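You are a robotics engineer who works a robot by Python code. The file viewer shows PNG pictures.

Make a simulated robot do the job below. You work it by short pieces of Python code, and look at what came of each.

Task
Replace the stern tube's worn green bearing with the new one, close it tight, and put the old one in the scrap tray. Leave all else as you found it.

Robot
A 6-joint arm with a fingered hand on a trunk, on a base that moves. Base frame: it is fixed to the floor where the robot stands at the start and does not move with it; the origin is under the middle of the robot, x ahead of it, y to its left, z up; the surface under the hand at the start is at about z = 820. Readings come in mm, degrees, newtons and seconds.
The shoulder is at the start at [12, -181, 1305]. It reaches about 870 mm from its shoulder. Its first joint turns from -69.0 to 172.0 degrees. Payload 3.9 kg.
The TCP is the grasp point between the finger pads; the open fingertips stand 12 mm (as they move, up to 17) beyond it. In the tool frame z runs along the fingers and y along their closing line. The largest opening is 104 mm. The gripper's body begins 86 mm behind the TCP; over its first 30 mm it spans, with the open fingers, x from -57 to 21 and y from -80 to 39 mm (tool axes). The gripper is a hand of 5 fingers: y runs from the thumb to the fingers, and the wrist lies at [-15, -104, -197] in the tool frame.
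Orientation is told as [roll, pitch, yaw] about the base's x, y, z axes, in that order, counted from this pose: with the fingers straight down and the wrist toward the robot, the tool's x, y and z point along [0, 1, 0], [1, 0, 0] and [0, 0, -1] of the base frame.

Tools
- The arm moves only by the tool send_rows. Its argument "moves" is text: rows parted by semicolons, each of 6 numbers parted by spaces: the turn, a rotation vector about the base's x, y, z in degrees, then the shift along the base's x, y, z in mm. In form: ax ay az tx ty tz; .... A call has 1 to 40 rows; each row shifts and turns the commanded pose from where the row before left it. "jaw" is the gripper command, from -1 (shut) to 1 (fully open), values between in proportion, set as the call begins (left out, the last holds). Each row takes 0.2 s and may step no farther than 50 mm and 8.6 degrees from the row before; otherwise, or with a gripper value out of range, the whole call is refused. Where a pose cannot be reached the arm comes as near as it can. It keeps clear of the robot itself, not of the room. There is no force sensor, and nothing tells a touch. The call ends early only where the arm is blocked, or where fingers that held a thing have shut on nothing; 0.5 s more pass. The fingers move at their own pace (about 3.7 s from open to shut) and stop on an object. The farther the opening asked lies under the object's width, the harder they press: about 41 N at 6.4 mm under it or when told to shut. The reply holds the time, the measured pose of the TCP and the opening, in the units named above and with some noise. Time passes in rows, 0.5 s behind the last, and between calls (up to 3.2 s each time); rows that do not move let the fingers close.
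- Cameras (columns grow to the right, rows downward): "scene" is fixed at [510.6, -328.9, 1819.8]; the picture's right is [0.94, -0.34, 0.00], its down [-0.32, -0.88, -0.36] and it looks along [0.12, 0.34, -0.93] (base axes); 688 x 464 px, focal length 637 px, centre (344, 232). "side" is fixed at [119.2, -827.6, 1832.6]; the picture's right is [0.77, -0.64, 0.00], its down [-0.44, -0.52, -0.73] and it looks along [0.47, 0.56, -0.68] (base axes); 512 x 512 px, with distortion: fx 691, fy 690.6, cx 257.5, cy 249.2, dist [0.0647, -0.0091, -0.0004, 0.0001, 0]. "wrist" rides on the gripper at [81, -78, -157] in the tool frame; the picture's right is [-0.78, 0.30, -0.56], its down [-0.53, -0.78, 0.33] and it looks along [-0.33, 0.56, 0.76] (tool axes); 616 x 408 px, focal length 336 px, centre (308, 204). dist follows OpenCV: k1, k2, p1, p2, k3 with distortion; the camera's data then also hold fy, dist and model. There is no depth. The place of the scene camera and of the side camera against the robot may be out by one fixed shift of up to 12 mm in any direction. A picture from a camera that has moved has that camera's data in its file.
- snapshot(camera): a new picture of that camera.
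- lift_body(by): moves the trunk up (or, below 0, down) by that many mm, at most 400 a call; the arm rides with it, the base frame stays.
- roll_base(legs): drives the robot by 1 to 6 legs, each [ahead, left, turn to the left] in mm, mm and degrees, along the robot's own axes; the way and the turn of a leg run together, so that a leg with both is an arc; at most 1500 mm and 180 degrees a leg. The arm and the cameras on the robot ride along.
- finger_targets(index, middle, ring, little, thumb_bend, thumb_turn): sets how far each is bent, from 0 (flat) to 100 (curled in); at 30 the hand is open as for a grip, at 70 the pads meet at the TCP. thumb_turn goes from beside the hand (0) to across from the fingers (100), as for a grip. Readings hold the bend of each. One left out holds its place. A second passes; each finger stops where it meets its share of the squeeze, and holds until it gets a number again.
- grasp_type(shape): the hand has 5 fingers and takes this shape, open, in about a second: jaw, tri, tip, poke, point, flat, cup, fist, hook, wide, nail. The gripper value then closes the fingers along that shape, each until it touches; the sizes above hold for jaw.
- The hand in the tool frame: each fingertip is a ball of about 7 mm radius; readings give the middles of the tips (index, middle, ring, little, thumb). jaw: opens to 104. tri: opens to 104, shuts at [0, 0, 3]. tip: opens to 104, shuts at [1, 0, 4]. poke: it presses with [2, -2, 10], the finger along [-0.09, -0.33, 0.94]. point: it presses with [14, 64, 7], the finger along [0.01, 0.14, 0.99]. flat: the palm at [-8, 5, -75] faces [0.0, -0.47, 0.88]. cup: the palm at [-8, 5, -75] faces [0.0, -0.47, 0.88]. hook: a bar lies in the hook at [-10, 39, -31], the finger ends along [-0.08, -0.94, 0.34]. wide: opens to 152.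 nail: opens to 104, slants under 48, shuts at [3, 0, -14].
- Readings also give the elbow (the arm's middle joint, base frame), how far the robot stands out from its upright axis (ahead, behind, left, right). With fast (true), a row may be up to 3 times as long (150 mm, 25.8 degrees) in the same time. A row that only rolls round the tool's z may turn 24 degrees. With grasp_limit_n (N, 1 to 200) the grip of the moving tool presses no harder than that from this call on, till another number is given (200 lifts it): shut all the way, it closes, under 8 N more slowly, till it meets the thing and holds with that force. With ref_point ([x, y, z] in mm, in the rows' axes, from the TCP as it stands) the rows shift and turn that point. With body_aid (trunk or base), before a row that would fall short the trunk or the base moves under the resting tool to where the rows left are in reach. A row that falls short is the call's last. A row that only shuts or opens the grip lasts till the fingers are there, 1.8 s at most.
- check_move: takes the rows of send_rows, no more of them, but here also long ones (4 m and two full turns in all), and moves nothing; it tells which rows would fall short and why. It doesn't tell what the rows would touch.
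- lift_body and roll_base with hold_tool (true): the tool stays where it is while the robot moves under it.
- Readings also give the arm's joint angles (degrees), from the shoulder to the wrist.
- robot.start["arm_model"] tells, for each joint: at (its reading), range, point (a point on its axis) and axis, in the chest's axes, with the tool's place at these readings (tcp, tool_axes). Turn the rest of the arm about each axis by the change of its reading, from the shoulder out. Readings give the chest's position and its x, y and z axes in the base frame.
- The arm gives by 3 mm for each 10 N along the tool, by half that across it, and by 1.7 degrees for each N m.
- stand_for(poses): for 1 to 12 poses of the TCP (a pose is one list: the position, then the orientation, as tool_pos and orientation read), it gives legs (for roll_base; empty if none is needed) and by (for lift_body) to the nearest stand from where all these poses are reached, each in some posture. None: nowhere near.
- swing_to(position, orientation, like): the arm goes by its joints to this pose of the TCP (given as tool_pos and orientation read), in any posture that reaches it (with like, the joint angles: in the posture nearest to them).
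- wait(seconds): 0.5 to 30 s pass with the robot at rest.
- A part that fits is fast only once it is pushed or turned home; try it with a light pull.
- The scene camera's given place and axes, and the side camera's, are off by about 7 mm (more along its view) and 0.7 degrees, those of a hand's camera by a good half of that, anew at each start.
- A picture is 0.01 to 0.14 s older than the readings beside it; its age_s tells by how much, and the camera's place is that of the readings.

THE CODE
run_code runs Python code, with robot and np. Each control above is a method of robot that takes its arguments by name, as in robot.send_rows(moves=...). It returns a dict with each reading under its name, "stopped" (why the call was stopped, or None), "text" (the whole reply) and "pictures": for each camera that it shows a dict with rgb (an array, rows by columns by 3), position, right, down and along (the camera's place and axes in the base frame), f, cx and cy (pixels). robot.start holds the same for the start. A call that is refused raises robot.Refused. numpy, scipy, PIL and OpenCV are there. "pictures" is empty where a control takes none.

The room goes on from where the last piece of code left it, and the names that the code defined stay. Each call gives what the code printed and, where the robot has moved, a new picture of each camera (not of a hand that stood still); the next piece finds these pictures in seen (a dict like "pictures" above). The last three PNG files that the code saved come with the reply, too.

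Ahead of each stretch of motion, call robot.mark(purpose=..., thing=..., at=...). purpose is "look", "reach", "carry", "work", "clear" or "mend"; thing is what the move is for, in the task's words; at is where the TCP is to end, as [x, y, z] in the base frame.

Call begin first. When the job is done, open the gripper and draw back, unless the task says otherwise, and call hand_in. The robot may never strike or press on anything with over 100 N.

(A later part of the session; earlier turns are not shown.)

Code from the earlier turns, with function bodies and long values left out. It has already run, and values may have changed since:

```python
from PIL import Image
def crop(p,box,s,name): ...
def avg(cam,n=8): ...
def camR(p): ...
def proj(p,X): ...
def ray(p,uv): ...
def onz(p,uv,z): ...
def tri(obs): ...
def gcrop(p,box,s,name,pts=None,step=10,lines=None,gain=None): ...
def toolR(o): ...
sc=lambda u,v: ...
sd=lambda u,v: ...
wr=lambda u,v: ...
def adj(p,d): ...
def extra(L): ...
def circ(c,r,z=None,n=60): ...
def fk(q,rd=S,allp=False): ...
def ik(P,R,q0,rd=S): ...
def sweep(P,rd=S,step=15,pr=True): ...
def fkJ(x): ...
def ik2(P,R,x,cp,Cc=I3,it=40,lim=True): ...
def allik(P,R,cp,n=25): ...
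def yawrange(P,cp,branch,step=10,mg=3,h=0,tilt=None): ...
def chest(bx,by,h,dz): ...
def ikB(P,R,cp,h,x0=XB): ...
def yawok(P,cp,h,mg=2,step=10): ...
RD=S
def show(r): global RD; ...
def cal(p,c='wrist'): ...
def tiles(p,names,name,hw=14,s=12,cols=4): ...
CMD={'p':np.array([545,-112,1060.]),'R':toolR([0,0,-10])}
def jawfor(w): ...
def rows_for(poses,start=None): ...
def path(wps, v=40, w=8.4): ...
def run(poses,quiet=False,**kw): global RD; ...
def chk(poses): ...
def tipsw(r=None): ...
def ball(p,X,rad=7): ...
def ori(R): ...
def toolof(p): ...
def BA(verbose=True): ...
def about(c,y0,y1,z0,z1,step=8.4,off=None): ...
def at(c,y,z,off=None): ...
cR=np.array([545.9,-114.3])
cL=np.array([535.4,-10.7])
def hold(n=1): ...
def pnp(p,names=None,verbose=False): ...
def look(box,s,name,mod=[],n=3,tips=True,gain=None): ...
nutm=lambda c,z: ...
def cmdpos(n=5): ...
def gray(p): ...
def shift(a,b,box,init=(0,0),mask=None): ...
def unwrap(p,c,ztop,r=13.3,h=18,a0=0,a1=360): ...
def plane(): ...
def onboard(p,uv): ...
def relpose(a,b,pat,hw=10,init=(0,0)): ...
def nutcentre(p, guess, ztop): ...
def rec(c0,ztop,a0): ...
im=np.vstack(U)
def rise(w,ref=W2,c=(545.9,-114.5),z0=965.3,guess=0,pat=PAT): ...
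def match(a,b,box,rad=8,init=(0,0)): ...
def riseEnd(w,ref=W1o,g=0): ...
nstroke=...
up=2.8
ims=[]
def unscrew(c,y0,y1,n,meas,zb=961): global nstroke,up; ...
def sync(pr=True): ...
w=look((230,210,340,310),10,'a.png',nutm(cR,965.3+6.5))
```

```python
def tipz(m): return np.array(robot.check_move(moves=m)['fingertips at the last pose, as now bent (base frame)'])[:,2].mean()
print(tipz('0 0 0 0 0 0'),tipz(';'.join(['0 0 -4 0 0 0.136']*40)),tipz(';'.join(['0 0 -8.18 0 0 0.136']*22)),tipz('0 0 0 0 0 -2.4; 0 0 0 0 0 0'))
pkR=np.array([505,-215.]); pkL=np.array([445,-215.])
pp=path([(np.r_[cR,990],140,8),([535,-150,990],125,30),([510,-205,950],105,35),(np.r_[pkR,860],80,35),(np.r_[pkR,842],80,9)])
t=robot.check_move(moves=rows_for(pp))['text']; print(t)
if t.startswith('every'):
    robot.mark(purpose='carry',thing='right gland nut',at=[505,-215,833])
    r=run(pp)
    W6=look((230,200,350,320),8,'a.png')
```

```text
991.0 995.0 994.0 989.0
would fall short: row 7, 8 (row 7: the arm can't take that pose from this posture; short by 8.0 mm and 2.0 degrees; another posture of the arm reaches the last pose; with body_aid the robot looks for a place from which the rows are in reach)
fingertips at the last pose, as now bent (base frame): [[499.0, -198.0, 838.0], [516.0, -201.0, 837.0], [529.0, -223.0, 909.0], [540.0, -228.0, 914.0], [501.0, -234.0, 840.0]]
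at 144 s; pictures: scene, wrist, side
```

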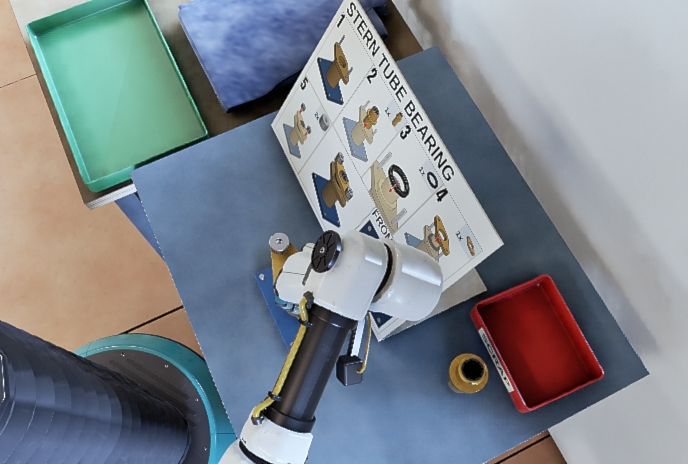

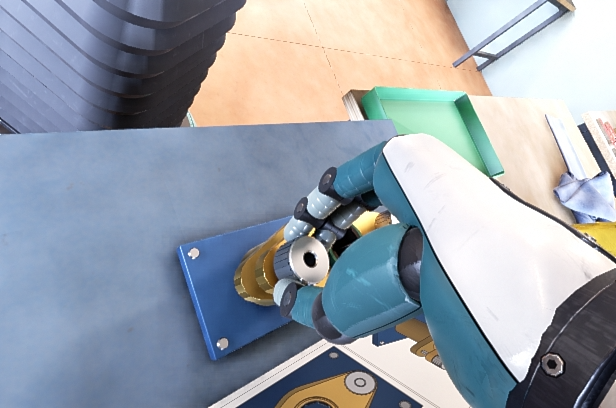

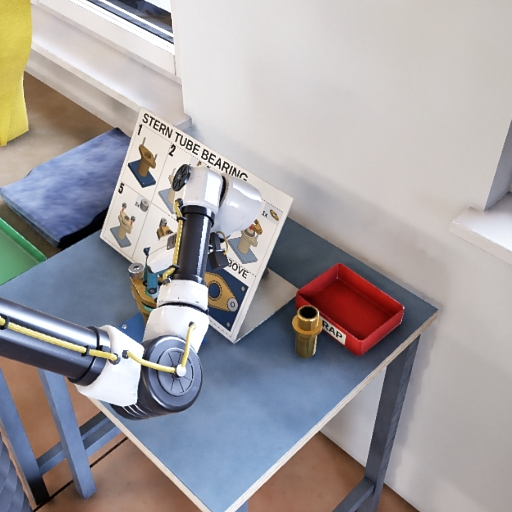

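```python
cp=np.array([12.5,-111,1348.8])
def q_of(P,y):
    x,ok,ps=ikB(P,toolR([0,0,y]) if np.isscalar(y) else y,cp,40); return x,ok,ps
for xy in [(440,-215),(505,-215),(570,-215),(630,-230),(500,-300),(570,-300),(640,-330),(480,70),(480,140)]:
    print(xy)
    for z in (833,900,985):
        s=''
        for y in (-40,0,40,80,110,140):
            x,ok,_=q_of([*xy,z],y); s+='  y%d: %s'%(y,('%d/%d'%(x[1],x[4])) if ok else '--')
        print('   ',z,s)
```

```text
(440, -215)
    833   y-40: 6/-82  y0: 19/-56  y40: 40/-31  y80: 62/-22  y110: 61/-48  y140: 50/-81
    900   y-40: 8/-94  y0: 28/-67  y40: --  y80: --  y110: --  y140: 72/-66
    985   y-40: 12/-111  y0: --  y40: --  y80: --  y110: --  y140: --
(505, -215)
    833   y-40: 14/-84  y0: 26/-57  y40: 45/-32  y80: 60/-33  y110: 55/-62  y140: 46/-91
    900   y-40: 18/-96  y0: 39/-67  y40: --  y80: --  y110: 78/-46  y140: 59/-87
    985   y-40: 25/-112  y0: --  y40: --  y80: --  y110: --  y140: 86/-70
(570, -215)
    833   y-40: 19/-82  y0: 31/-56  y40: 46/-35  y80: 55/-47  y110: 49/-75  y140: 40/-100
    900   y-40: 24/-94  y0: 43/-65  y40: 70/-25  y80: 77/-31  y110: 61/-70  y140: 49/-101
    985   y-40: 32/-108  y0: --  y40: --  y80: --  y110: 89/-54  y140: 61/-100
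(630, -230)
    833   y-40: 24/-78  y0: 35/-53  y40: 48/-37  y80: 51/-58  y110: 44/-85  y140: --
    900   y-40: 29/-89  y0: 46/-61  y40: 64/-32  y80: 63/-53  y110: 53/-85  y140: 43/-109
    985   y-40: 38/-103  y0: --  y40: --  y80: --  y110: 65/-83  y140: 51/-114
(500, -300)
    833   y-40: 31/-78  y0: 47/-44  y40: --  y80: 82/-20  y110: 69/-53  y140: 58/-84
    900   y-40: 46/-87  y0: --  y40: --  y80: --  y110: --  y140: 79/-70
    985   y-40: --  y0: --  y40: --  y80: --  y110: --  y140: --
(570, -300)
    833   y-40: 34/-76  y0: 49/-43  y40: 62/-14  y80: 67/-40  y110: 57/-73  y140: 48/-99
    900   y-40: 48/-85  y0: --  y40: --  y80: --  y110: 74/-64  y140: 59/-97
    985   y-40: --  y0: --  y40: --  y80: --  y110: --  y140: 79/-89
(640, -330)
    833   y-40: 39/-70  y0: 51/-38  y40: 62/-23  y80: 57/-62  y110: --  y140: --
    900   y-40: 51/-77  y0: --  y40: --  y80: 72/-54  y110: 58/-90  y140: --
    985   y-40: --  y0: --  y40: --  y80: --  y110: 73/-85  y140: 58/-116
(480, 70)
    833   y-40: -20/-83  y0: -19/-61  y40: -11/-59  y80: 1/-73  y110: 5/-87  y140: 4/-102
    900   y-40: -23/-90  y0: -23/-70  y40: -13/-71  y80: 1/-84  y110: 6/-96  y140: 5/-111
    985   y-40: -27/-98  y0: -28/-81  y40: -16/-87  y80: 1/-98  y110: 8/-107  y140: 7/-121
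(480, 140)
    833   y-40: -23/-83  y0: -23/-60  y40: -17/-56  y80: -7/-70  y110: -2/-84  y140: -2/-96
    900   y-40: -26/-90  y0: -27/-68  y40: -20/-67  y80: -8/-81  y110: -2/-94  y140: -2/-107
    985   y-40: -30/-98  y0: -32/-78  y40: -24/-81  y80: -10/-96  y110: -2/-106  y140: -2/-118
at 144 s; pictures: none, as the robot has not moved
```

```python
def smooth(wps,v=35,w=8.0,rad=20):
    # polyline with rounded corners; waypoints (pos,yaw[,mm per row])
    P=[np.r_[CMD['p'],ori(CMD['R'])[2]]]+[np.r_[a[0],a[1]].astype(float) for a in wps]; sp=[a[2] if len(a)>2 else v for a in wps]
    pts=[P[0]];vs=[]
    for i in range(1,len(P)):
        if i<len(P)-1:
            l0=np.linalg.norm((P[i]-P[i-1])[:3]); l1=np.linalg.norm((P[i+1]-P[i])[:3]); k=min(rad,l0*.4,l1*.4)
            a=P[i]+(P[i-1]-P[i])*k/l0; b=P[i]+(P[i+1]-P[i])*k/l1
            for s in np.linspace(0,1,7): pts.append((1-s)**2*a+2*s*(1-s)*P[i]+s*s*b); vs.append(sp[i-1]+(sp[i]-sp[i-1])*s)
        else: pts.append(P[i]); vs.append(sp[i-1])
    pts=np.array(pts); d=np.diff(pts,axis=0); T=np.r_[0,np.cumsum(np.maximum(np.linalg.norm(d[:,:3],axis=1)/vs,np.abs(d[:,3])/w))]
    n=int(np.ceil(T[-1])); ts=np.arange(1,n+1)/n*T[-1]; Q=np.array([np.interp(ts,T,pts[:,k]) for k in range(4)]).T
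    return [(q[:3],toolR([0,0,q[3]])) for q in Q]
def go(pp,**kw):
    t=robot.check_move(moves=rows_for(pp))['text']
    if not t.startswith('every'): print(t); raise RuntimeError('not in reach')
    r=run(pp,**kw); sync()
    if r['stopped']: raise RuntimeError('stopped')
    return r
pkR=np.array([580,-235.])
robot.mark(purpose='carry',thing='right gland nut',at=[580,-235,833])
r=go(smooth([([545.9,-114.1,992],140,8),([580,-200,975],140),(np.r_[pkR,900],140),(np.r_[pkR,843],140,20)],rad=25))
W6=look((230,200,350,320),8,'a.png')
```

```text
t 147.6 pos [581.6, -237.2, 843.3] ori [-0.1, 0.0, 139.6] w 18.5 stop None q [12.4, 44.1, 0.0, 66.9, 76.5, -101.0, -113.5]
   err [ 1.6 -2.2  0.3] [ 0.08 -0.06 -0.4 ] tips [[8.9, 16.1, 3.5], [-8.7, 15.5, 4.6], [-24.7, -4.3, -65.7], [-37.1, -5.9, -71.1], [0.3, -18.3, 3.3]] bend [63.0, 63.0, 100.0, 100.0, 62.0, 100.0]
at 148 s; pictures: scene, wrist, side, a.png
```

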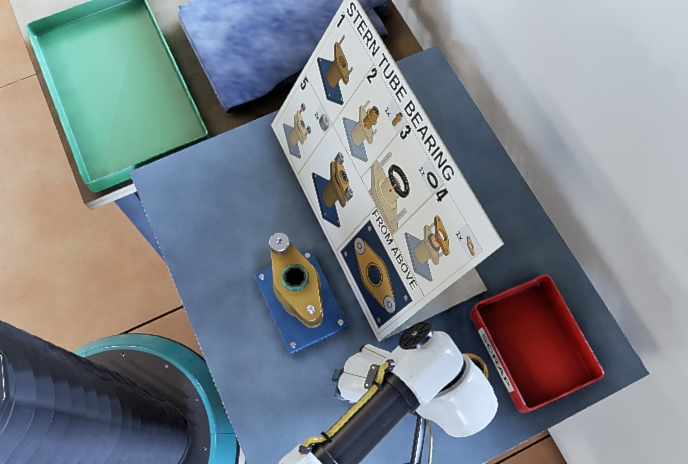

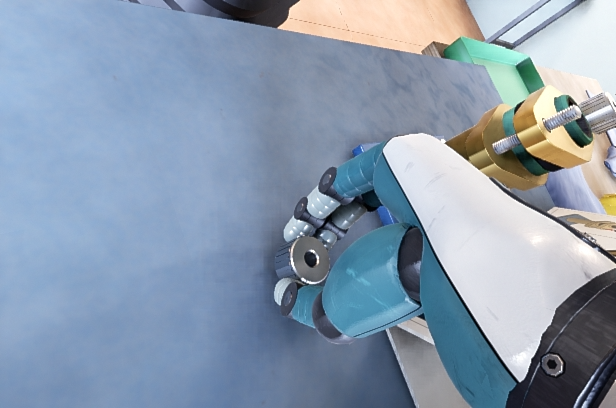

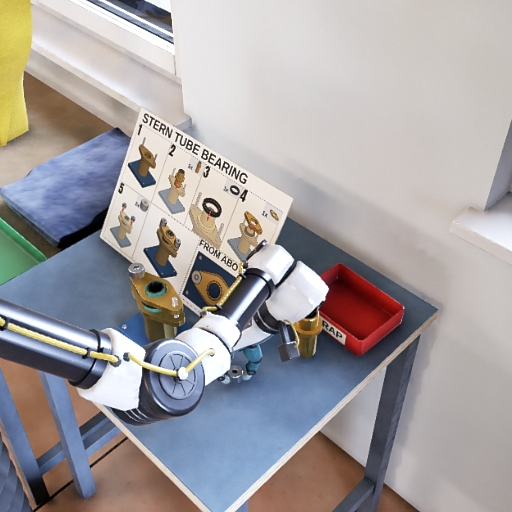

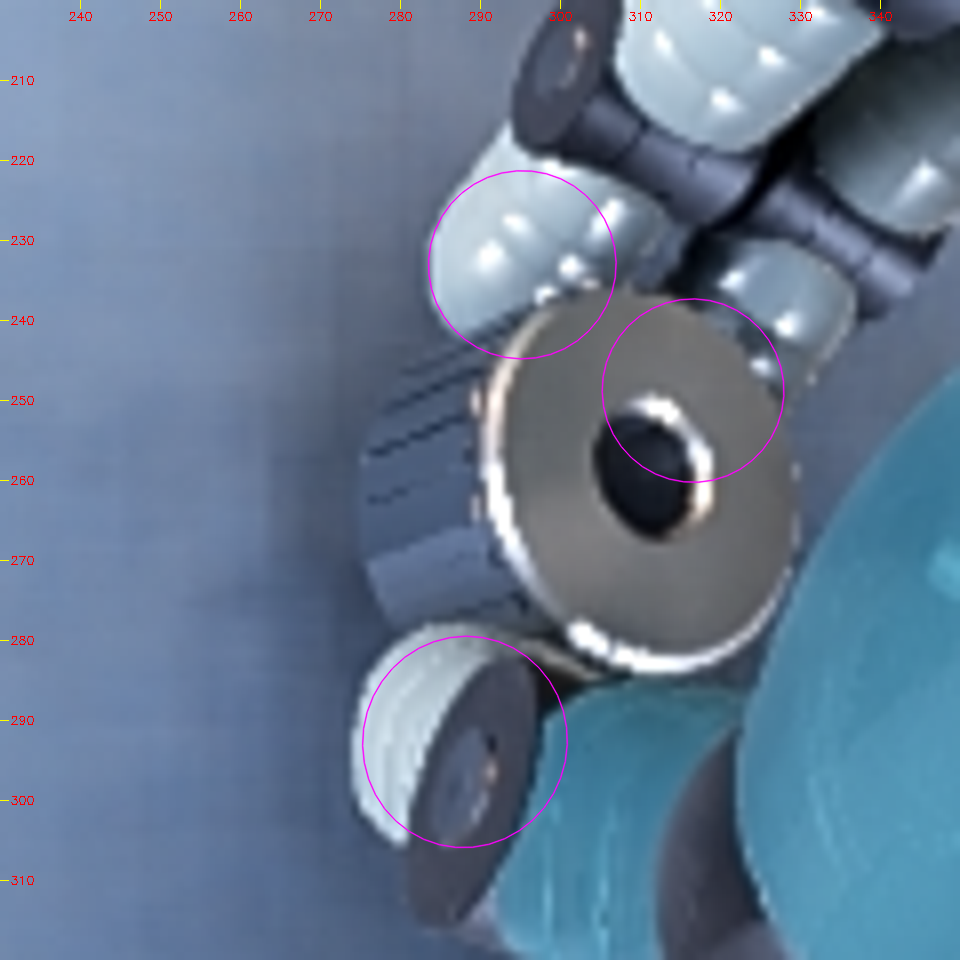

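```python
cB=(cR+cL)/2; ua=(cL-cR)/np.linalg.norm(cL-cR); va=np.array([ua[1],-ua[0]]); print(cB,np.degrees(np.arctan2(va[1],va[0])))
gcrop(W6,(460,70,616,200),9,'b.png',lines=[proj(W6,m) for m in [circ(cR,4,922),circ(cR,4,948),circ(cR,4,963),circ(cB,27,922),circ(cB,27,928),circ(cB,19,953)]],gain=0.7)
r=go(path([(np.r_[pkR,832.5],140,4)]))
r=go(hold(1),jaw=jawfor(40))
W7=look((230,200,350,320),8,'a.png',nutm(RD['tool_pos'],838))
```

```text
[540.65 -62.5 ] 5.787242964031514
t 148.8 pos [580.7, -235.5, 833.3] ori [-0.1, 0.0, 139.6] w 18.5 stop None q [13.3, 42.8, 0.0, 64.5, 74.6, -100.6, -115.3]
   err [ 0.7 -0.5  0.8] [ 0.08 -0.06 -0.4 ] tips [[8.9, 16.1, 3.5], [-8.7, 15.5, 4.6], [-24.7, -4.3, -65.7], [-37.1, -5.9, -71.1], [0.3, -18.3, 3.3]] bend [63.0, 63.0, 100.0, 100.0, 62.0, 100.0]
t 150.2 pos [580.9, -235.4, 833.5] ori [-0.1, 0.0, 139.6] w 39.5 stop None q [13.4, 42.7, 0.0, 64.4, 74.6, -100.7, -115.3]
   err [ 0.9 -0.4  1. ] [ 0.08 -0.06 -0.4 ] tips [[9.0, 27.1, 4.1], [-8.8, 27.8, 3.4], [-24.8, -6.9, -56.6], [-35.8, -8.7, -61.4], [0.1, -27.4, 2.6]] bend [54.0, 54.0, 96.0, 97.0, 55.0, 100.0]
at 150 s; pictures: scene, wrist, side, b.png, a.png
```

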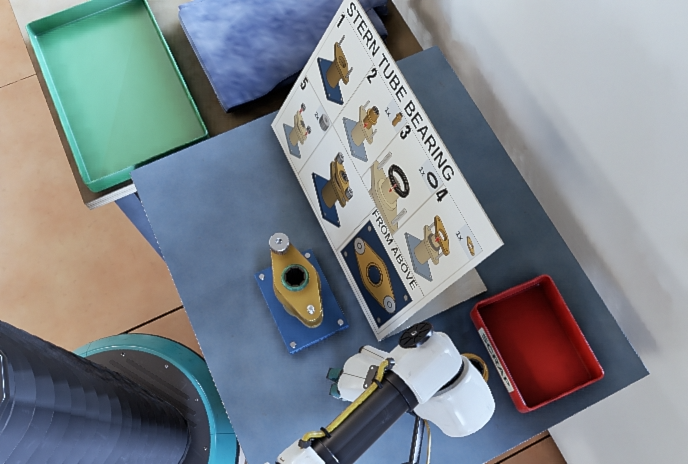

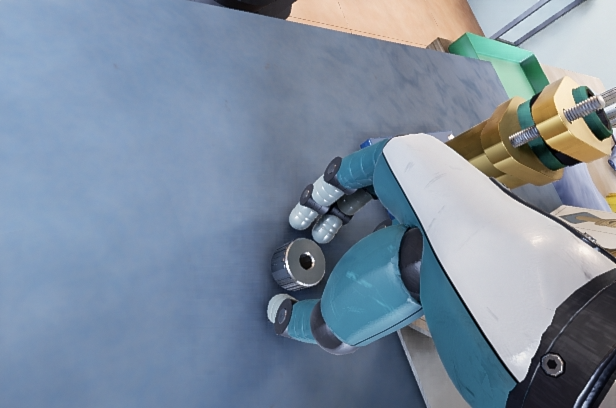

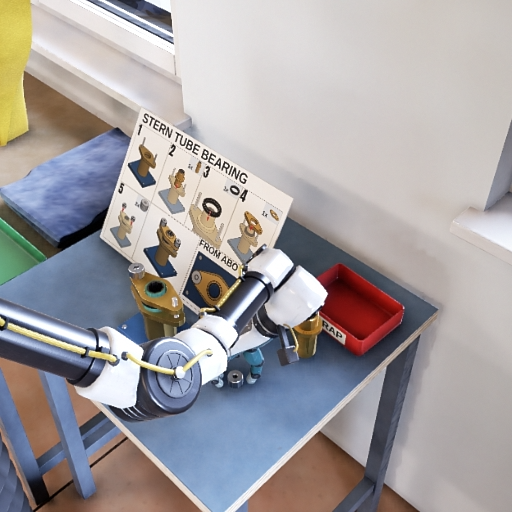

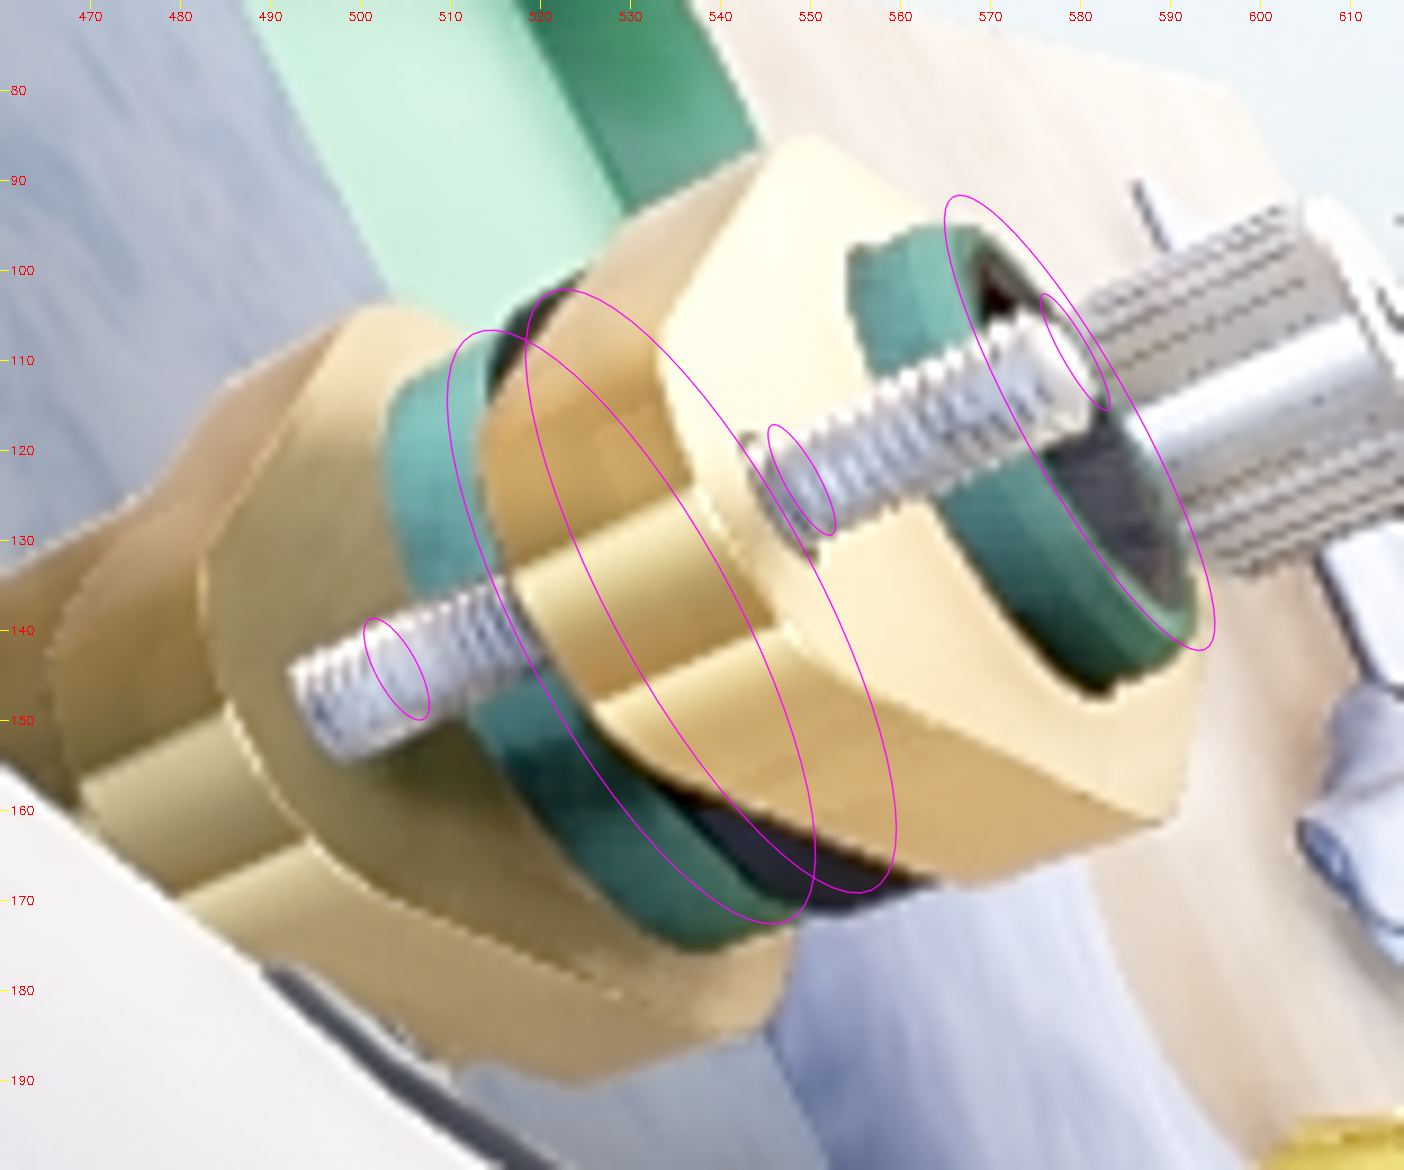

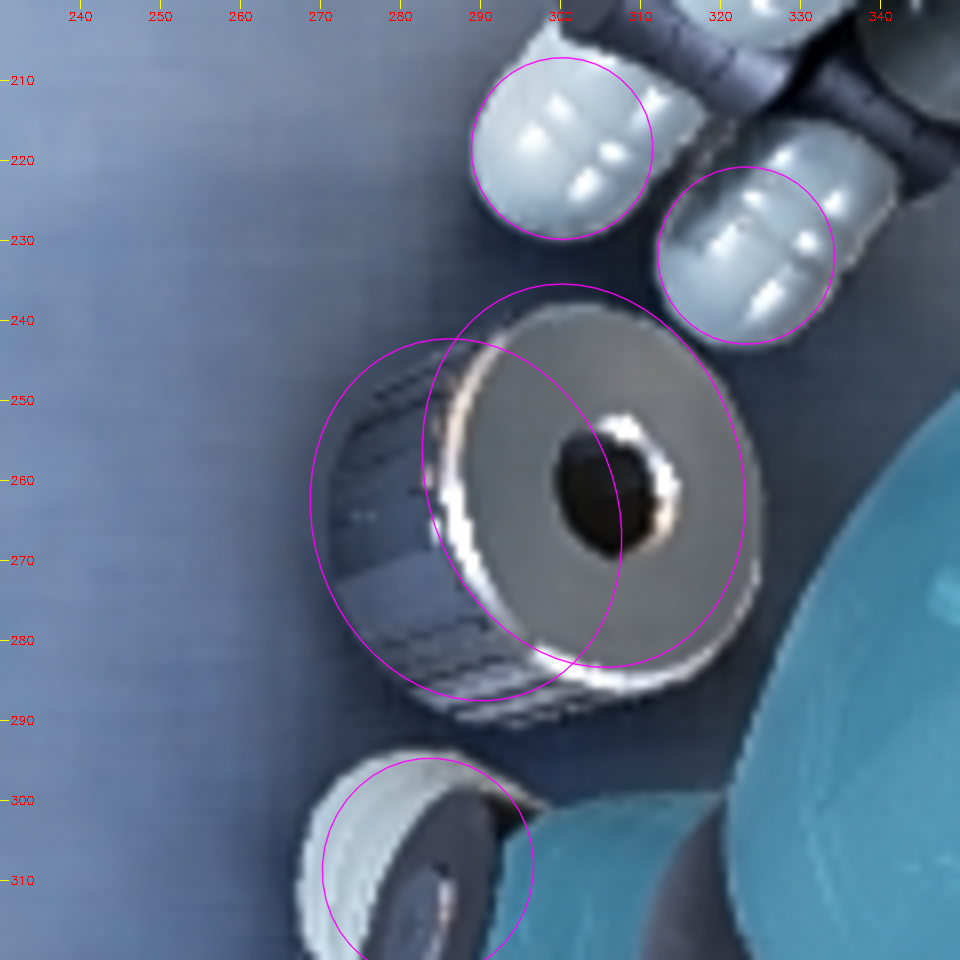

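```python
def toL(y0): return smooth([(np.r_[pkR,900],140,25),([582,-195,985],135),([555,-90,1000],80),(np.r_[cL,990],y0)],rad=30,w=8.4)
for y0 in (20,0,-10,-20,-30,-40):
    pp=toL(y0)+[(np.r_[cL,960],toolR([0,0,y0]))]; print(y0,len(pp),robot.check_move(moves=rows_for(pp))['text'].split('\n')[0][:200])
for y1 in (125,130,135,140):
    pp=toL(60)+[(np.r_[cL,968],toolR([0,0,60]))]+about(cL,60,y1,968,968)+[(np.r_[cL,990],toolR([0,0,y1]))]; print(y1,len(pp),robot.check_move(moves=rows_for(pp))['text'].split('\n')[0][:200])
pp=toL(60)+[(np.r_[cL,961],toolR([0,0,60]))]+about(cL,60,-50,961,961,step=10);print(len(pp),robot.check_move(moves=rows_for(pp))['text'].split('\n')[0][:200])
```

```text
20 20 every row is in reach
0 22 every row is in reach
-10 24 every row is in reach
-20 25 would fall short: row 24 (row 24: the arm would meet the robot's body; short by 6.0 mm and 8.0 degrees; another posture of the arm reaches the last pose; with body_aid the robot looks for a place from
-30 26 would fall short: row 24, 25 (row 24: the arm would meet the robot's body; short by 4.0 mm and 6.0 degrees; another posture of the arm reaches the last pose; with body_aid the robot looks for a place 
-40 27 would fall short: row 24, 25, 26 (row 24: the arm would meet the robot's body; short by 2.0 mm and 4.0 degrees; another posture of the arm reaches the last pose; with body_aid the robot looks for a pl
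125 24 every row is in reach
130 25 every row is in reach
135 25 every row is in reach
140 26 would fall short: row 26 (row 26: joint 5 at its end (1 is at the shoulder); short by 24.0 mm and 1.0 degrees; another posture of the arm reaches the last pose; with body_aid the robot looks for a pla
26 would fall short: row 21, 22, 23, 24, 25, 26 (row 21: the arm would meet the robot's body; short by 0.0 mm and 11.0 degrees; no clear posture reaches the last pose from here; it does with the base 71.
at 150 s; pictures: scene, wrist, side
```

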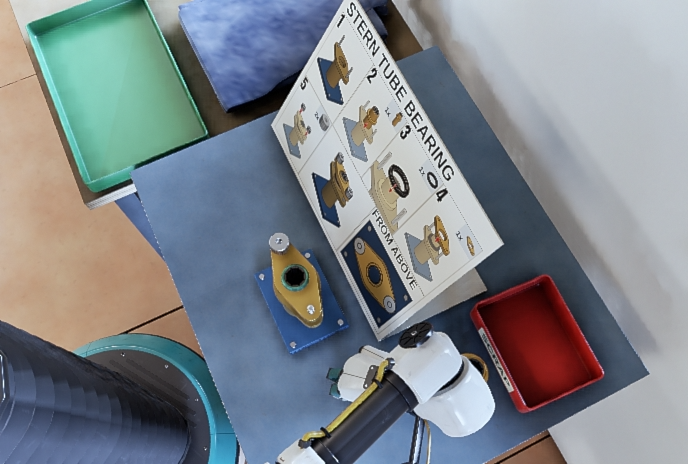

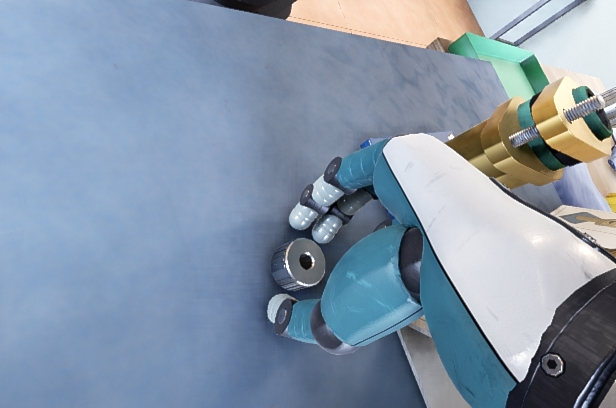

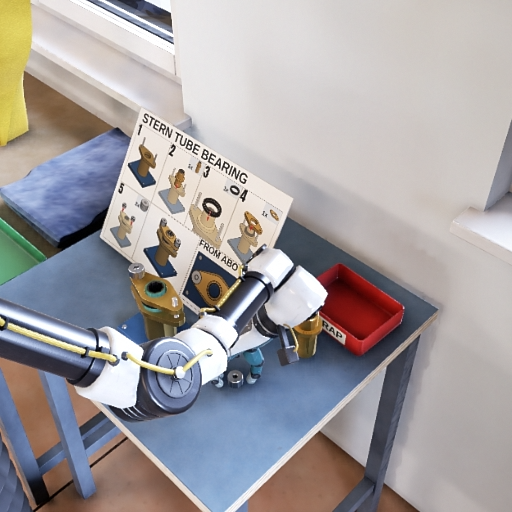

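```python
robot.mark(purpose='reach',thing='left gland nut',at=[535,-11,961])
r=go(smooth([(np.r_[pkR,900],140,25),([582,-195,985],135),([555,-90,1000],80),(np.r_[cL,992],-8),(np.r_[cL,980],-8,8)],rad=30,w=8.4))
WL0=look((230,200,350,320),8,'a.png',nutm(cL,965.3))
SC1=avg('scene',3)
```

```text
t 155.9 pos [535.4, -12.0, 980.4] ori [0.2, 0.0, -6.9] w 39.5 stop None q [9.1, -9.2, 0.0, 111.3, -34.7, -90.9, 36.3]
   err [ 0.  -1.3  0.4] [ 0.2  -0.03  1.1 ] tips [[9.0, 27.1, 4.1], [-8.8, 27.8, 3.4], [-24.6, -7.4, -54.2], [-35.8, -8.7, -61.4], [0.1, -27.4, 2.6]] bend [54.0, 54.0, 95.0, 97.0, 55.0, 100.0]
   sync [-0.16 -1.12  0.7 ]
at 156 s; pictures: scene, wrist, side, a.png
```

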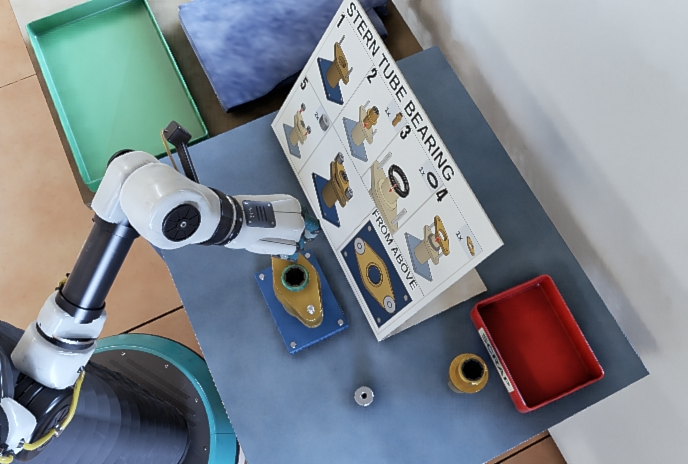

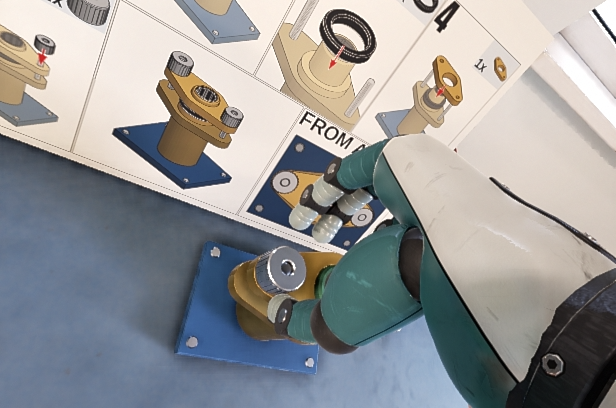

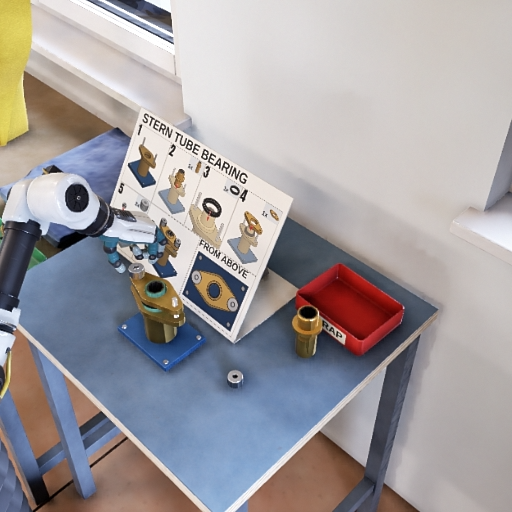

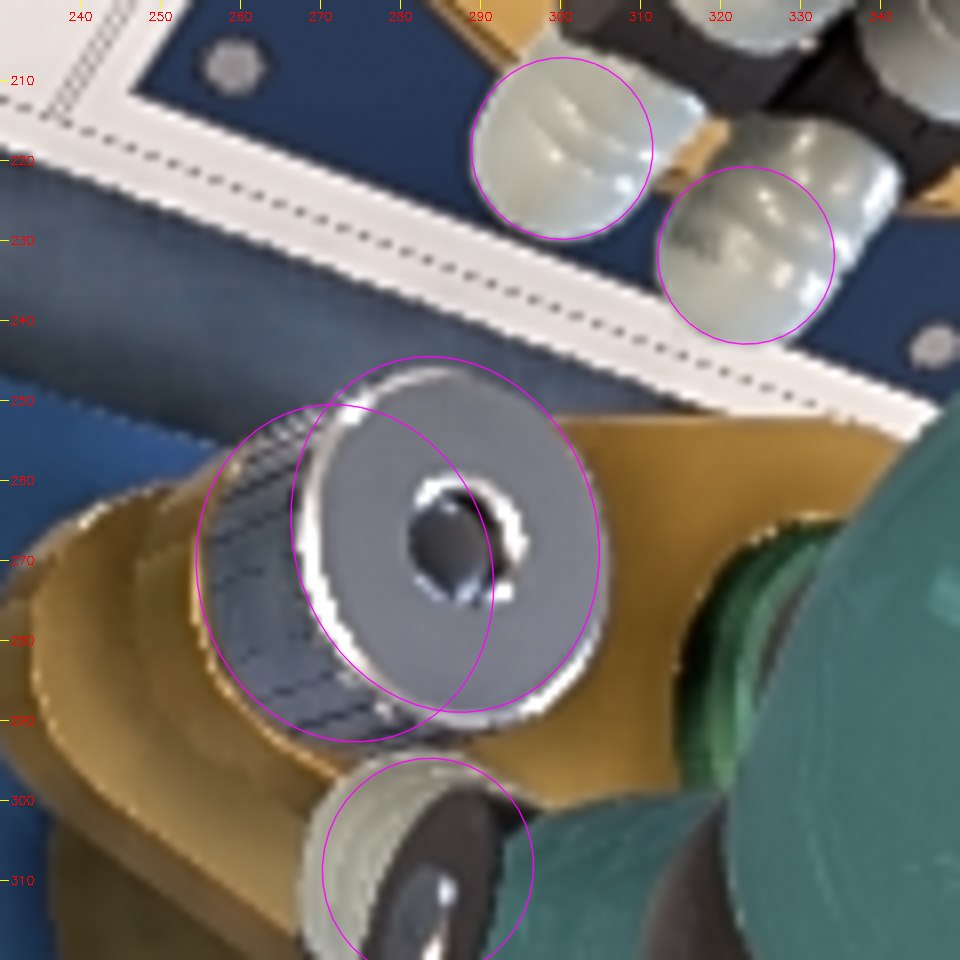

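```python
CMD['R']=toolR([0,0,-7])
r=go(path([(np.r_[cL,960.5],-5,7)]))
U=[];LOG=[]; rec(cL,965.3,45)
r=go(hold(2),jaw=-1,grasp_limit_n=200); rec(cL,965.3,45)
robot.mark(purpose='work',thing='left gland nut (unscrew)',at=[535,-11,967])
r=go(about(cL,-5,28,960.5,960.5,step=6)); rec(cL,965.3,45)
im=np.vstack(U); Image.fromarray(im).resize((im.shape[1]*2,im.shape[0]*2)).save('a.png'); Image.fromarray(LOG[-1]['im']).save('b.png')
```

```text
t 156.9 pos [535.0, -10.6, 961.4] ori [0.2, 0.1, -5.2] w 39.5 stop None q [7.2, -8.7, 0.0, 109.4, -33.3, -87.4, 37.1]
   err [-0.4  0.1  0.9] [ 0.21  0.08 -0.2 ] tips [[9.0, 27.1, 4.1], [-8.8, 27.8, 3.4], [-24.6, -7.4, -54.2], [-35.8, -8.7, -61.4], [0.1, -27.4, 2.6]] bend [54.0, 54.0, 95.0, 97.0, 55.0, 100.0]
   nut [535.4 -10.5] in tool [-0.78 -0.36 -6.53]
t 158.8 pos [534.9, -9.4, 959.6] ori [0.2, 0.1, -5.2] w 13.7 stop None q [7.2, -8.7, 0.0, 109.4, -33.3, -87.4, 37.1]
   err [-0.5  1.3 -0.9] [ 0.21  0.08 -0.2 ] tips [[9.5, 13.5, 3.4], [-10.3, 16.4, 2.6], [-25.5, -6.8, -63.0], [-35.9, -8.5, -67.8], [0.4, -17.1, 2.6]] bend [65.0, 63.0, 100.0, 100.0, 62.0, 100.0]
   nut [535.8 -12.1] in tool [-2.62  1.43 -5.49]
would fall short: row 2, 3, 4, 5, 6 (row 2: the arm would meet the robot's body; short by 0.0 mm and 6.0 degrees; another posture of the arm reaches the last pose; with body_aid the robot looks for a place from which the rows are in reach)
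fingertips at the last pose, as now bent (base frame): [[543.0, 3.0, 957.0], [555.0, -12.0, 958.0], [541.0, -36.0, 1024.0], [546.0, -46.0, 1029.0], [521.0, -19.0, 958.0]]
Traceback (most recent call last):
  File "code43", line 7, in <module>
    r=go(about(cL,-5,28,960.5,960.5,step=6)); rec(cL,965.3,45)
  File "code39", line 17, in go
    if not t.startswith('every'): print(t); raise RuntimeError('not in reach')
                                            ^^^^^^^^^^^^^^^^^^^^^^^^^^^^^^^^^^
RuntimeError: not in reach
at 159 s; pictures: scene, wrist, side
```

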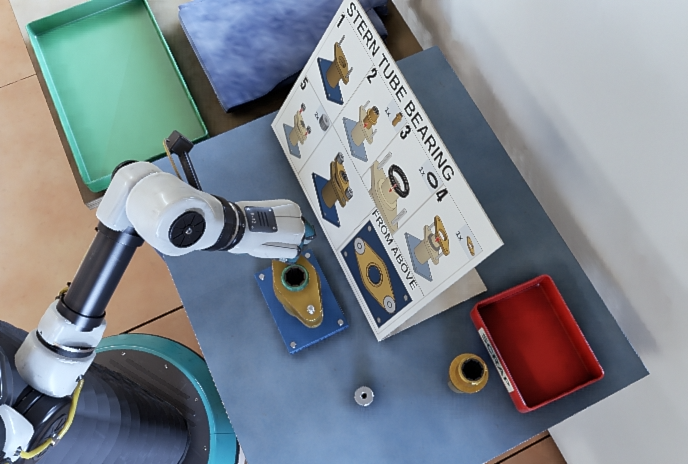

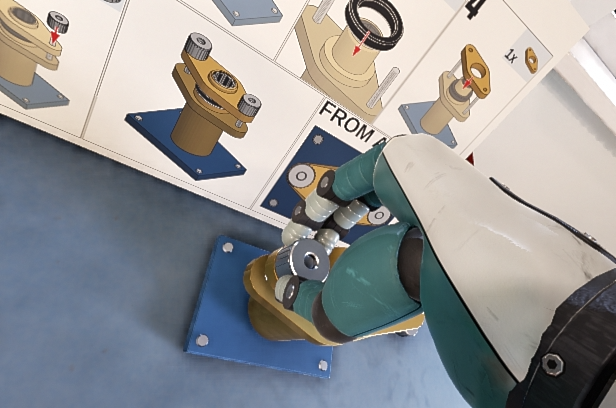

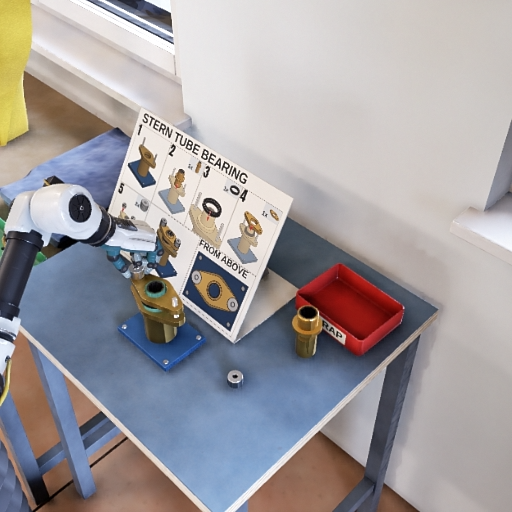

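```python
for bx,by,h in [(33,-90,40),(33,-90,52),(10,-105,46),(0,-115,48),(-10,-110,46)]:
    c_=chest(bx,by,h,45); print(bx,by,h)
    for n,c in (('R',cR),('L',cL)):
        print('  ',n,[(y,)+tuple(ikB([*c,965],toolR([0,0,y]),c_,h)[0][[0,1,4]].round().astype(int).tolist()) for y in (-40,-20,0,20,40,60,80,140,150)])
    print('   B',[ikB([*cB,z],toolR([0,0,5.8]),c_,h)[0][[0,1,4]].round() for z in (935,985,1040)],'tray',yawok([828,-255,915],c_,h))
```

```text
33 -90 40
   R [(-40, 5, 4, -105), (-20, -1, 9, -97), (0, -7, 18, -90), (20, -14, 32, -79), (40, -20, 49, -63), (60, -24, 63, -48), (80, -19, 67, -48), (140, 13, 43, -107), (150, 17, 39, -116)]
   L [(-40, 15, -12, -100), (-20, 10, -11, -92), (0, 6, -7, -87), (20, 3, 0, -86), (40, 2, 10, -85), (60, 2, 21, -83), (80, 4, 28, -83), (140, 24, 23, -116), (150, 27, 21, -123)]
   B [array([ -3.,   5., -83.]), array([  1.,   6., -92.]), array([   7.,    7., -103.])] tray [(-40, 30)]
33 -90 52
   R [(-40, -9, 25, -115), (-20, -19, 35, -102), (0, -41, 66, -78), (20, -49, 77, -52), (40, -57, 85, -35), (60, -32, 71, -36), (80, -24, 68, -48), (140, -23, 85, -64), (150, -12, 74, -81)]
   L [(-40, 8, 3, -111), (-20, 2, 5, -102), (0, -4, 12, -94), (20, -11, 23, -86), (40, -18, 39, -72), (60, -24, 57, -54), (80, -26, 70, -42), (140, 6, 50, -94), (150, 11, 45, -104)]
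   B [array([-19.,  28., -84.]), array([-18.,  35., -92.]), array([-18.,  51., -98.])] tray [(-60, 40)]
10 -105 46
   R [(-40, 4, 14, -109), (-20, -3, 19, -100), (0, -11, 30, -89), (20, -21, 47, -72), (40, -40, 79, -41), (60, -44, 90, -19), (80, -38, 91, -19), (140, 9, 52, -100), (150, 14, 48, -109)]
   L [(-40, 16, -3, -105), (-20, 10, -2, -96), (0, 6, 3, -90), (20, 2, 11, -86), (40, -1, 21, -81), (60, -2, 32, -75), (80, 0, 39, -74), (140, 23, 32, -110), (150, 26, 29, -118)]
   B [array([ -5.,  15., -84.]), array([ -1.,  18., -93.]), array([   4.,   21., -104.])] tray [(-30, 20)]
0 -115 48
   R [(-40, 4, 16, -110), (-20, -3, 22, -100), (0, -12, 33, -89), (20, -23, 51, -70), (40, -36, 73, -44), (60, -51, 103, -6), (80, -48, 103, -5), (140, 9, 54, -98), (150, 14, 49, -108)]
   L [(-40, 17, -1, -106), (-20, 11, 1, -98), (0, 7, 6, -91), (20, 2, 14, -86), (40, -1, 24, -80), (60, -2, 35, -73), (80, 0, 42, -72), (140, 23, 34, -109), (150, 27, 31, -116)]
   B [array([ -4.,  18., -84.]), array([ -1.,  21., -93.]), array([   4.,   24., -103.])] tray [(-30, 20)]
-10 -110 46
   R [(-40, 7, 15, -108), (-20, 0, 20, -99), (0, -8, 30, -88), (20, -17, 46, -72), (40, -27, 65, -50), (60, -41, 87, -22), (80, -27, 81, -33), (140, 15, 49, -104), (150, 19, 45, -113)]
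   L [(-40, 19, -1, -104), (-20, 13, 0, -96), (0, 9, 5, -90), (20, 5, 13, -85), (40, 2, 22, -80), (60, 2, 32, -75), (80, 4, 38, -75), (140, 27, 30, -112), (150, 31, 28, -118)]
   B [array([ -2.,  17., -83.]), array([  1.,  19., -92.]), array([   7.,   22., -102.])] tray [(0, 0)]
at 159 s; pictures: none, as the robot has not moved
```

```python
robot.mark(purpose='reach',thing='left gland nut (make elbow room)',at=[535,-11,961])
r=run(hold(1),jaw=jawfor(42))
r=show(robot.roll_base(legs=[[0,0,11]],hold_tool=True)); print(r['text'])
sync()
for y0,y1 in [(-40,140),(-35,150),(-40,155)]:
    pp=about(cL,-5,y0,960.5,968,step=10)+about(cL,y0,y1,968,968,step=6); print(len(pp),robot.check_move(moves=rows_for(pp))['text'].split('\n')[0][:200])
```

```text
t 160.1 pos [535.7, -11.3, 960.0] ori [0.2, 0.2, -5.4] w 43.1 stop None q [7.2, -8.7, 0.0, 109.4, -33.4, -87.5, 37.1]
   err [ 0.3 -0.6 -0.5] [ 0.22  0.18 -0.4 ] tips [[8.1, 27.5, 4.2], [-9.3, 28.2, 3.9], [-24.8, -6.3, -56.9], [-36.0, -9.0, -64.0], [-0.3, -29.3, 1.7]] bend [53.0, 54.0, 96.0, 97.0, 51.0, 100.0]
t 160.9 pos [535.7, -10.8, 959.8] ori [0.1, 0.2, -5.0] w 41.9 stop None q [6.6, -7.4, 0.0, 110.3, -32.3, -88.1, 37.7]
t: 160.9
tool_pos: [535.7, -10.8, 959.8]
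orientation: [0.1, 0.2, -5.0]
grip_width: 41.9
shape: tri
bend: [53.0, 54.0, 95.0, 96.0, 55.0, 100.0]
fingertips: [[8.1, 27.5, 4.2], [-9.3, 28.2, 3.9], [-25.4, -6.9, -54.9], [-36.1, -8.4, -62.0], [0.1, -29.2, 3.1]]
joint angles: [6.6, -7.4, 0.0, 110.3, -32.3, -88.1, 37.7]
elbow: [182.1, -141.4, 1026.0]
trunk travel left (down, up): [-452.0, 5.0]
robot x, y, heading: [32.9, -87.6, 41.1]
stands out: [481.0, 303.0, 288.0, 330.0]
chest position: [11.4, -109.1, 1348.9]
chest axes: [[0.7547, 0.6561, -0.0007], [-0.6561, 0.7547, 0.0019], [0.0018, -0.001, 1.0]]
cut short: leg 1
   sync [-0.61  0.84 -0.66]
34 would fall short: row 3, 4, 5, 6, 7, 12, 13 (row 3: the arm would meet the robot's body; short by 2.0 mm and 11.0 degrees; another posture of the arm reaches the last pose; with body_aid the robot loo
34 would fall short: row 2, 3, 4, 5, 10, 11, 12, 13, 14, 15, 16, 17, 18, 19, 20, 21, 22, 23, 24, 25, 26, 27, 28, 29, 30, 31, 32, 33, 34 (row 2: the arm would meet the robot's body; short by 1.0 mm and 5.
37 would fall short: row 3, 4, 5, 6, 7, 12, 13, 35, 36, 37 (row 3: the arm would meet the robot's body; short by 2.0 mm and 11.0 degrees; the last pose is in reach with the trunk moved by -50.0 mm; with
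at 161 s; pictures: scene, wrist, side
```

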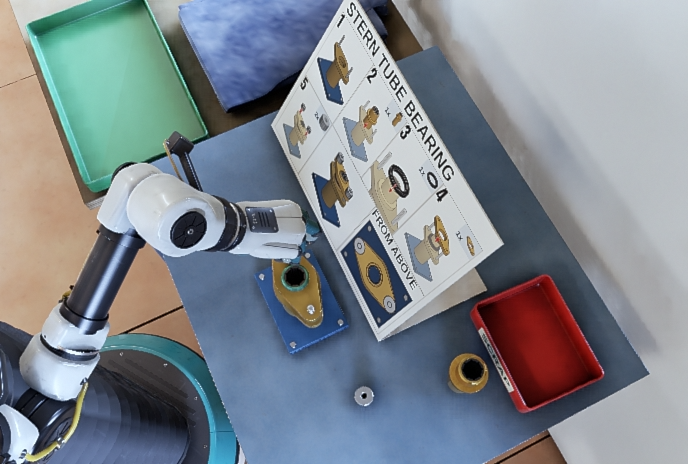

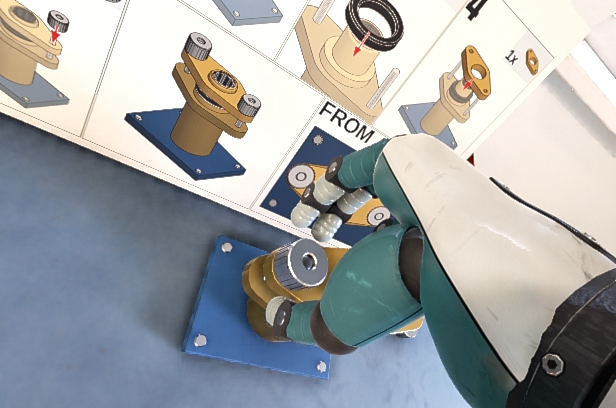

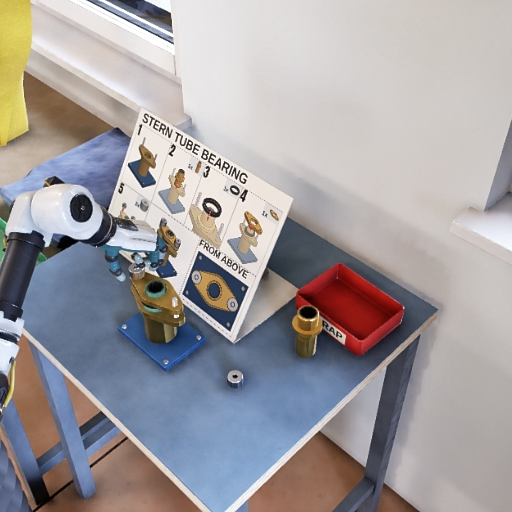

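```python
r=show(robot.roll_base(legs=[[-30,0,9]],hold_tool=True)); print(r['text'])
sync()
for y0,y1 in [(-40,140),(-35,150),(-40,155)]:
    pp=about(cL,-5,y0,960.5,968,step=10)+about(cL,y0,y1,968,968,step=6); print(len(pp),robot.check_move(moves=rows_for(pp))['text'].split('\n')[0][:200])
```

```text
t 162.7 pos [535.9, -10.0, 960.2] ori [0.3, 0.4, -5.1] w 41.9 stop None q [4.8, 5.4, 0.0, 111.7, -24.2, -93.7, 49.1]
t: 162.7
tool_pos: [535.9, -10.0, 960.2]
orientation: [0.3, 0.4, -5.1]
grip_width: 41.9
shape: tri
bend: [53.0, 54.0, 95.0, 96.0, 55.0, 100.0]
fingertips: [[8.1, 27.5, 4.2], [-9.3, 28.2, 3.9], [-25.4, -6.9, -54.9], [-36.1, -8.4, -62.0], [-0.6, -28.9, 3.1]]
joint angles: [4.8, 5.4, 0.0, 111.7, -24.2, -93.7, 49.1]
elbow: [220.2, -194.0, 1024.5]
trunk travel left (down, up): [-452.0, 5.0]
robot x, y, heading: [12.5, -108.8, 49.6]
stands out: [458.0, 294.0, 284.0, 399.0]
chest position: [-6.6, -134.2, 1347.7]
chest axes: [[0.6435, 0.7655, 0.0003], [-0.7655, 0.6435, 0.0024], [0.0016, -0.0018, 1.0]]
34 every row is in reach
34 every row is in reach
37 every row is in reach
at 163 s; pictures: scene, wrist, side
```

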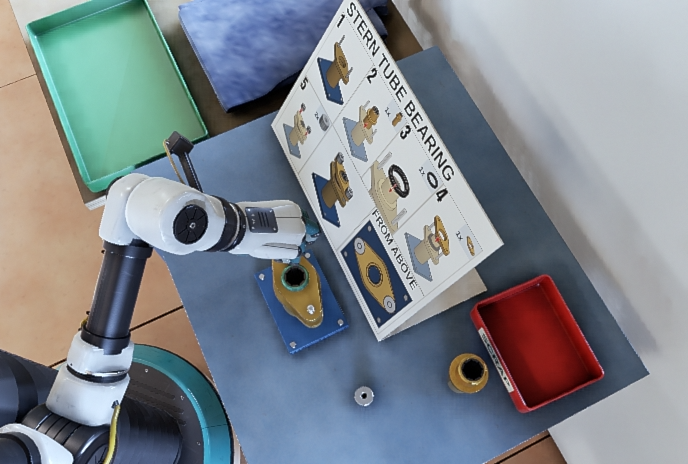

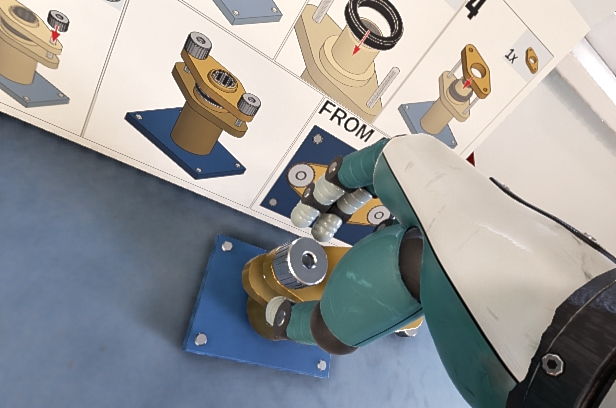

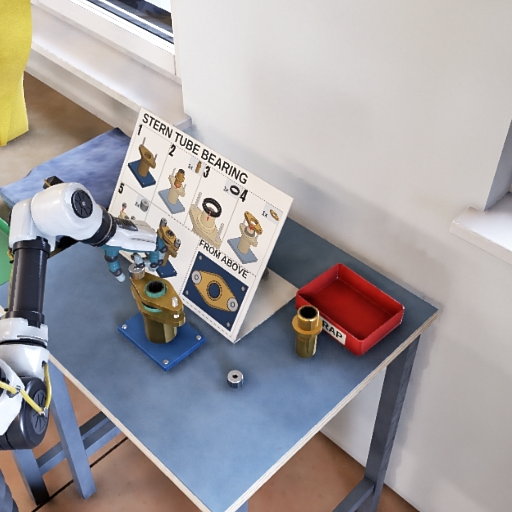

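```python
cp=np.array(RD['chest position']); H=49.8
U=[];LOG=[]; rec(cL,965.3,45)
r=go(path([(np.r_[cL,960.5],-5)])+hold(1),jaw=-1,grasp_limit_n=200); rec(cL,965.3,45)
robot.mark(purpose='work',thing='left gland nut (unscrew)',at=[535,-11,967])
r=go(about(cL,-5,28,960.5,960.5,step=6)); rec(cL,965.3,45)
im=np.vstack(U); Image.fromarray(im).resize((im.shape[1]*2,im.shape[0]*2)).save('a.png'); Image.fromarray(LOG[-1]['im']).save('b.png')
```

```text
nut [536.4 -11.3] in tool [-0.94  0.97 -5.79]
t 163.6 pos [535.2, -10.6, 960.5] ori [0.2, 0.4, -5.1] w 20.6 stop None q [4.8, 5.5, 0.0, 111.6, -24.1, -93.6, 49.1]
   err [ 0.41 -0.74  0.66] [ 0.23  0.38 -0.1 ] tips [[7.9, 17.8, 4.0], [-8.8, 18.1, 3.5], [-25.4, -6.9, -54.9], [-36.1, -8.4, -62.0], [0.9, -19.3, 4.1]] bend [62.0, 61.0, 95.0, 96.0, 62.0, 100.0]
   nut [535.  -11.3] in tool [-1.33 -0.18 -6.32]
t 165.4 pos [535.2, -10.6, 958.7] ori [-0.2, 0.2, 27.4] w 13.2 stop None q [-2.5, 19.0, 0.0, 119.7, 1.8, -83.7, 29.3]
   err [-0.2  0.1 -1.8] [-0.27  0.08 -0.6 ] tips [[7.9, 14.1, 2.9], [-11.0, 14.0, 2.9], [-25.1, -5.7, -64.5], [-36.9, -6.7, -70.0], [9.6, -13.3, 1.4]] bend [65.0, 65.0, 100.0, 100.0, 64.0, 96.0]
   sync [-0.41  0.8  -0.32]
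   nut [535.4 -10.7] in tool [-1.22 -0.32 -5.83]
at 165 s; pictures: scene, wrist, side, a.png, b.png
```

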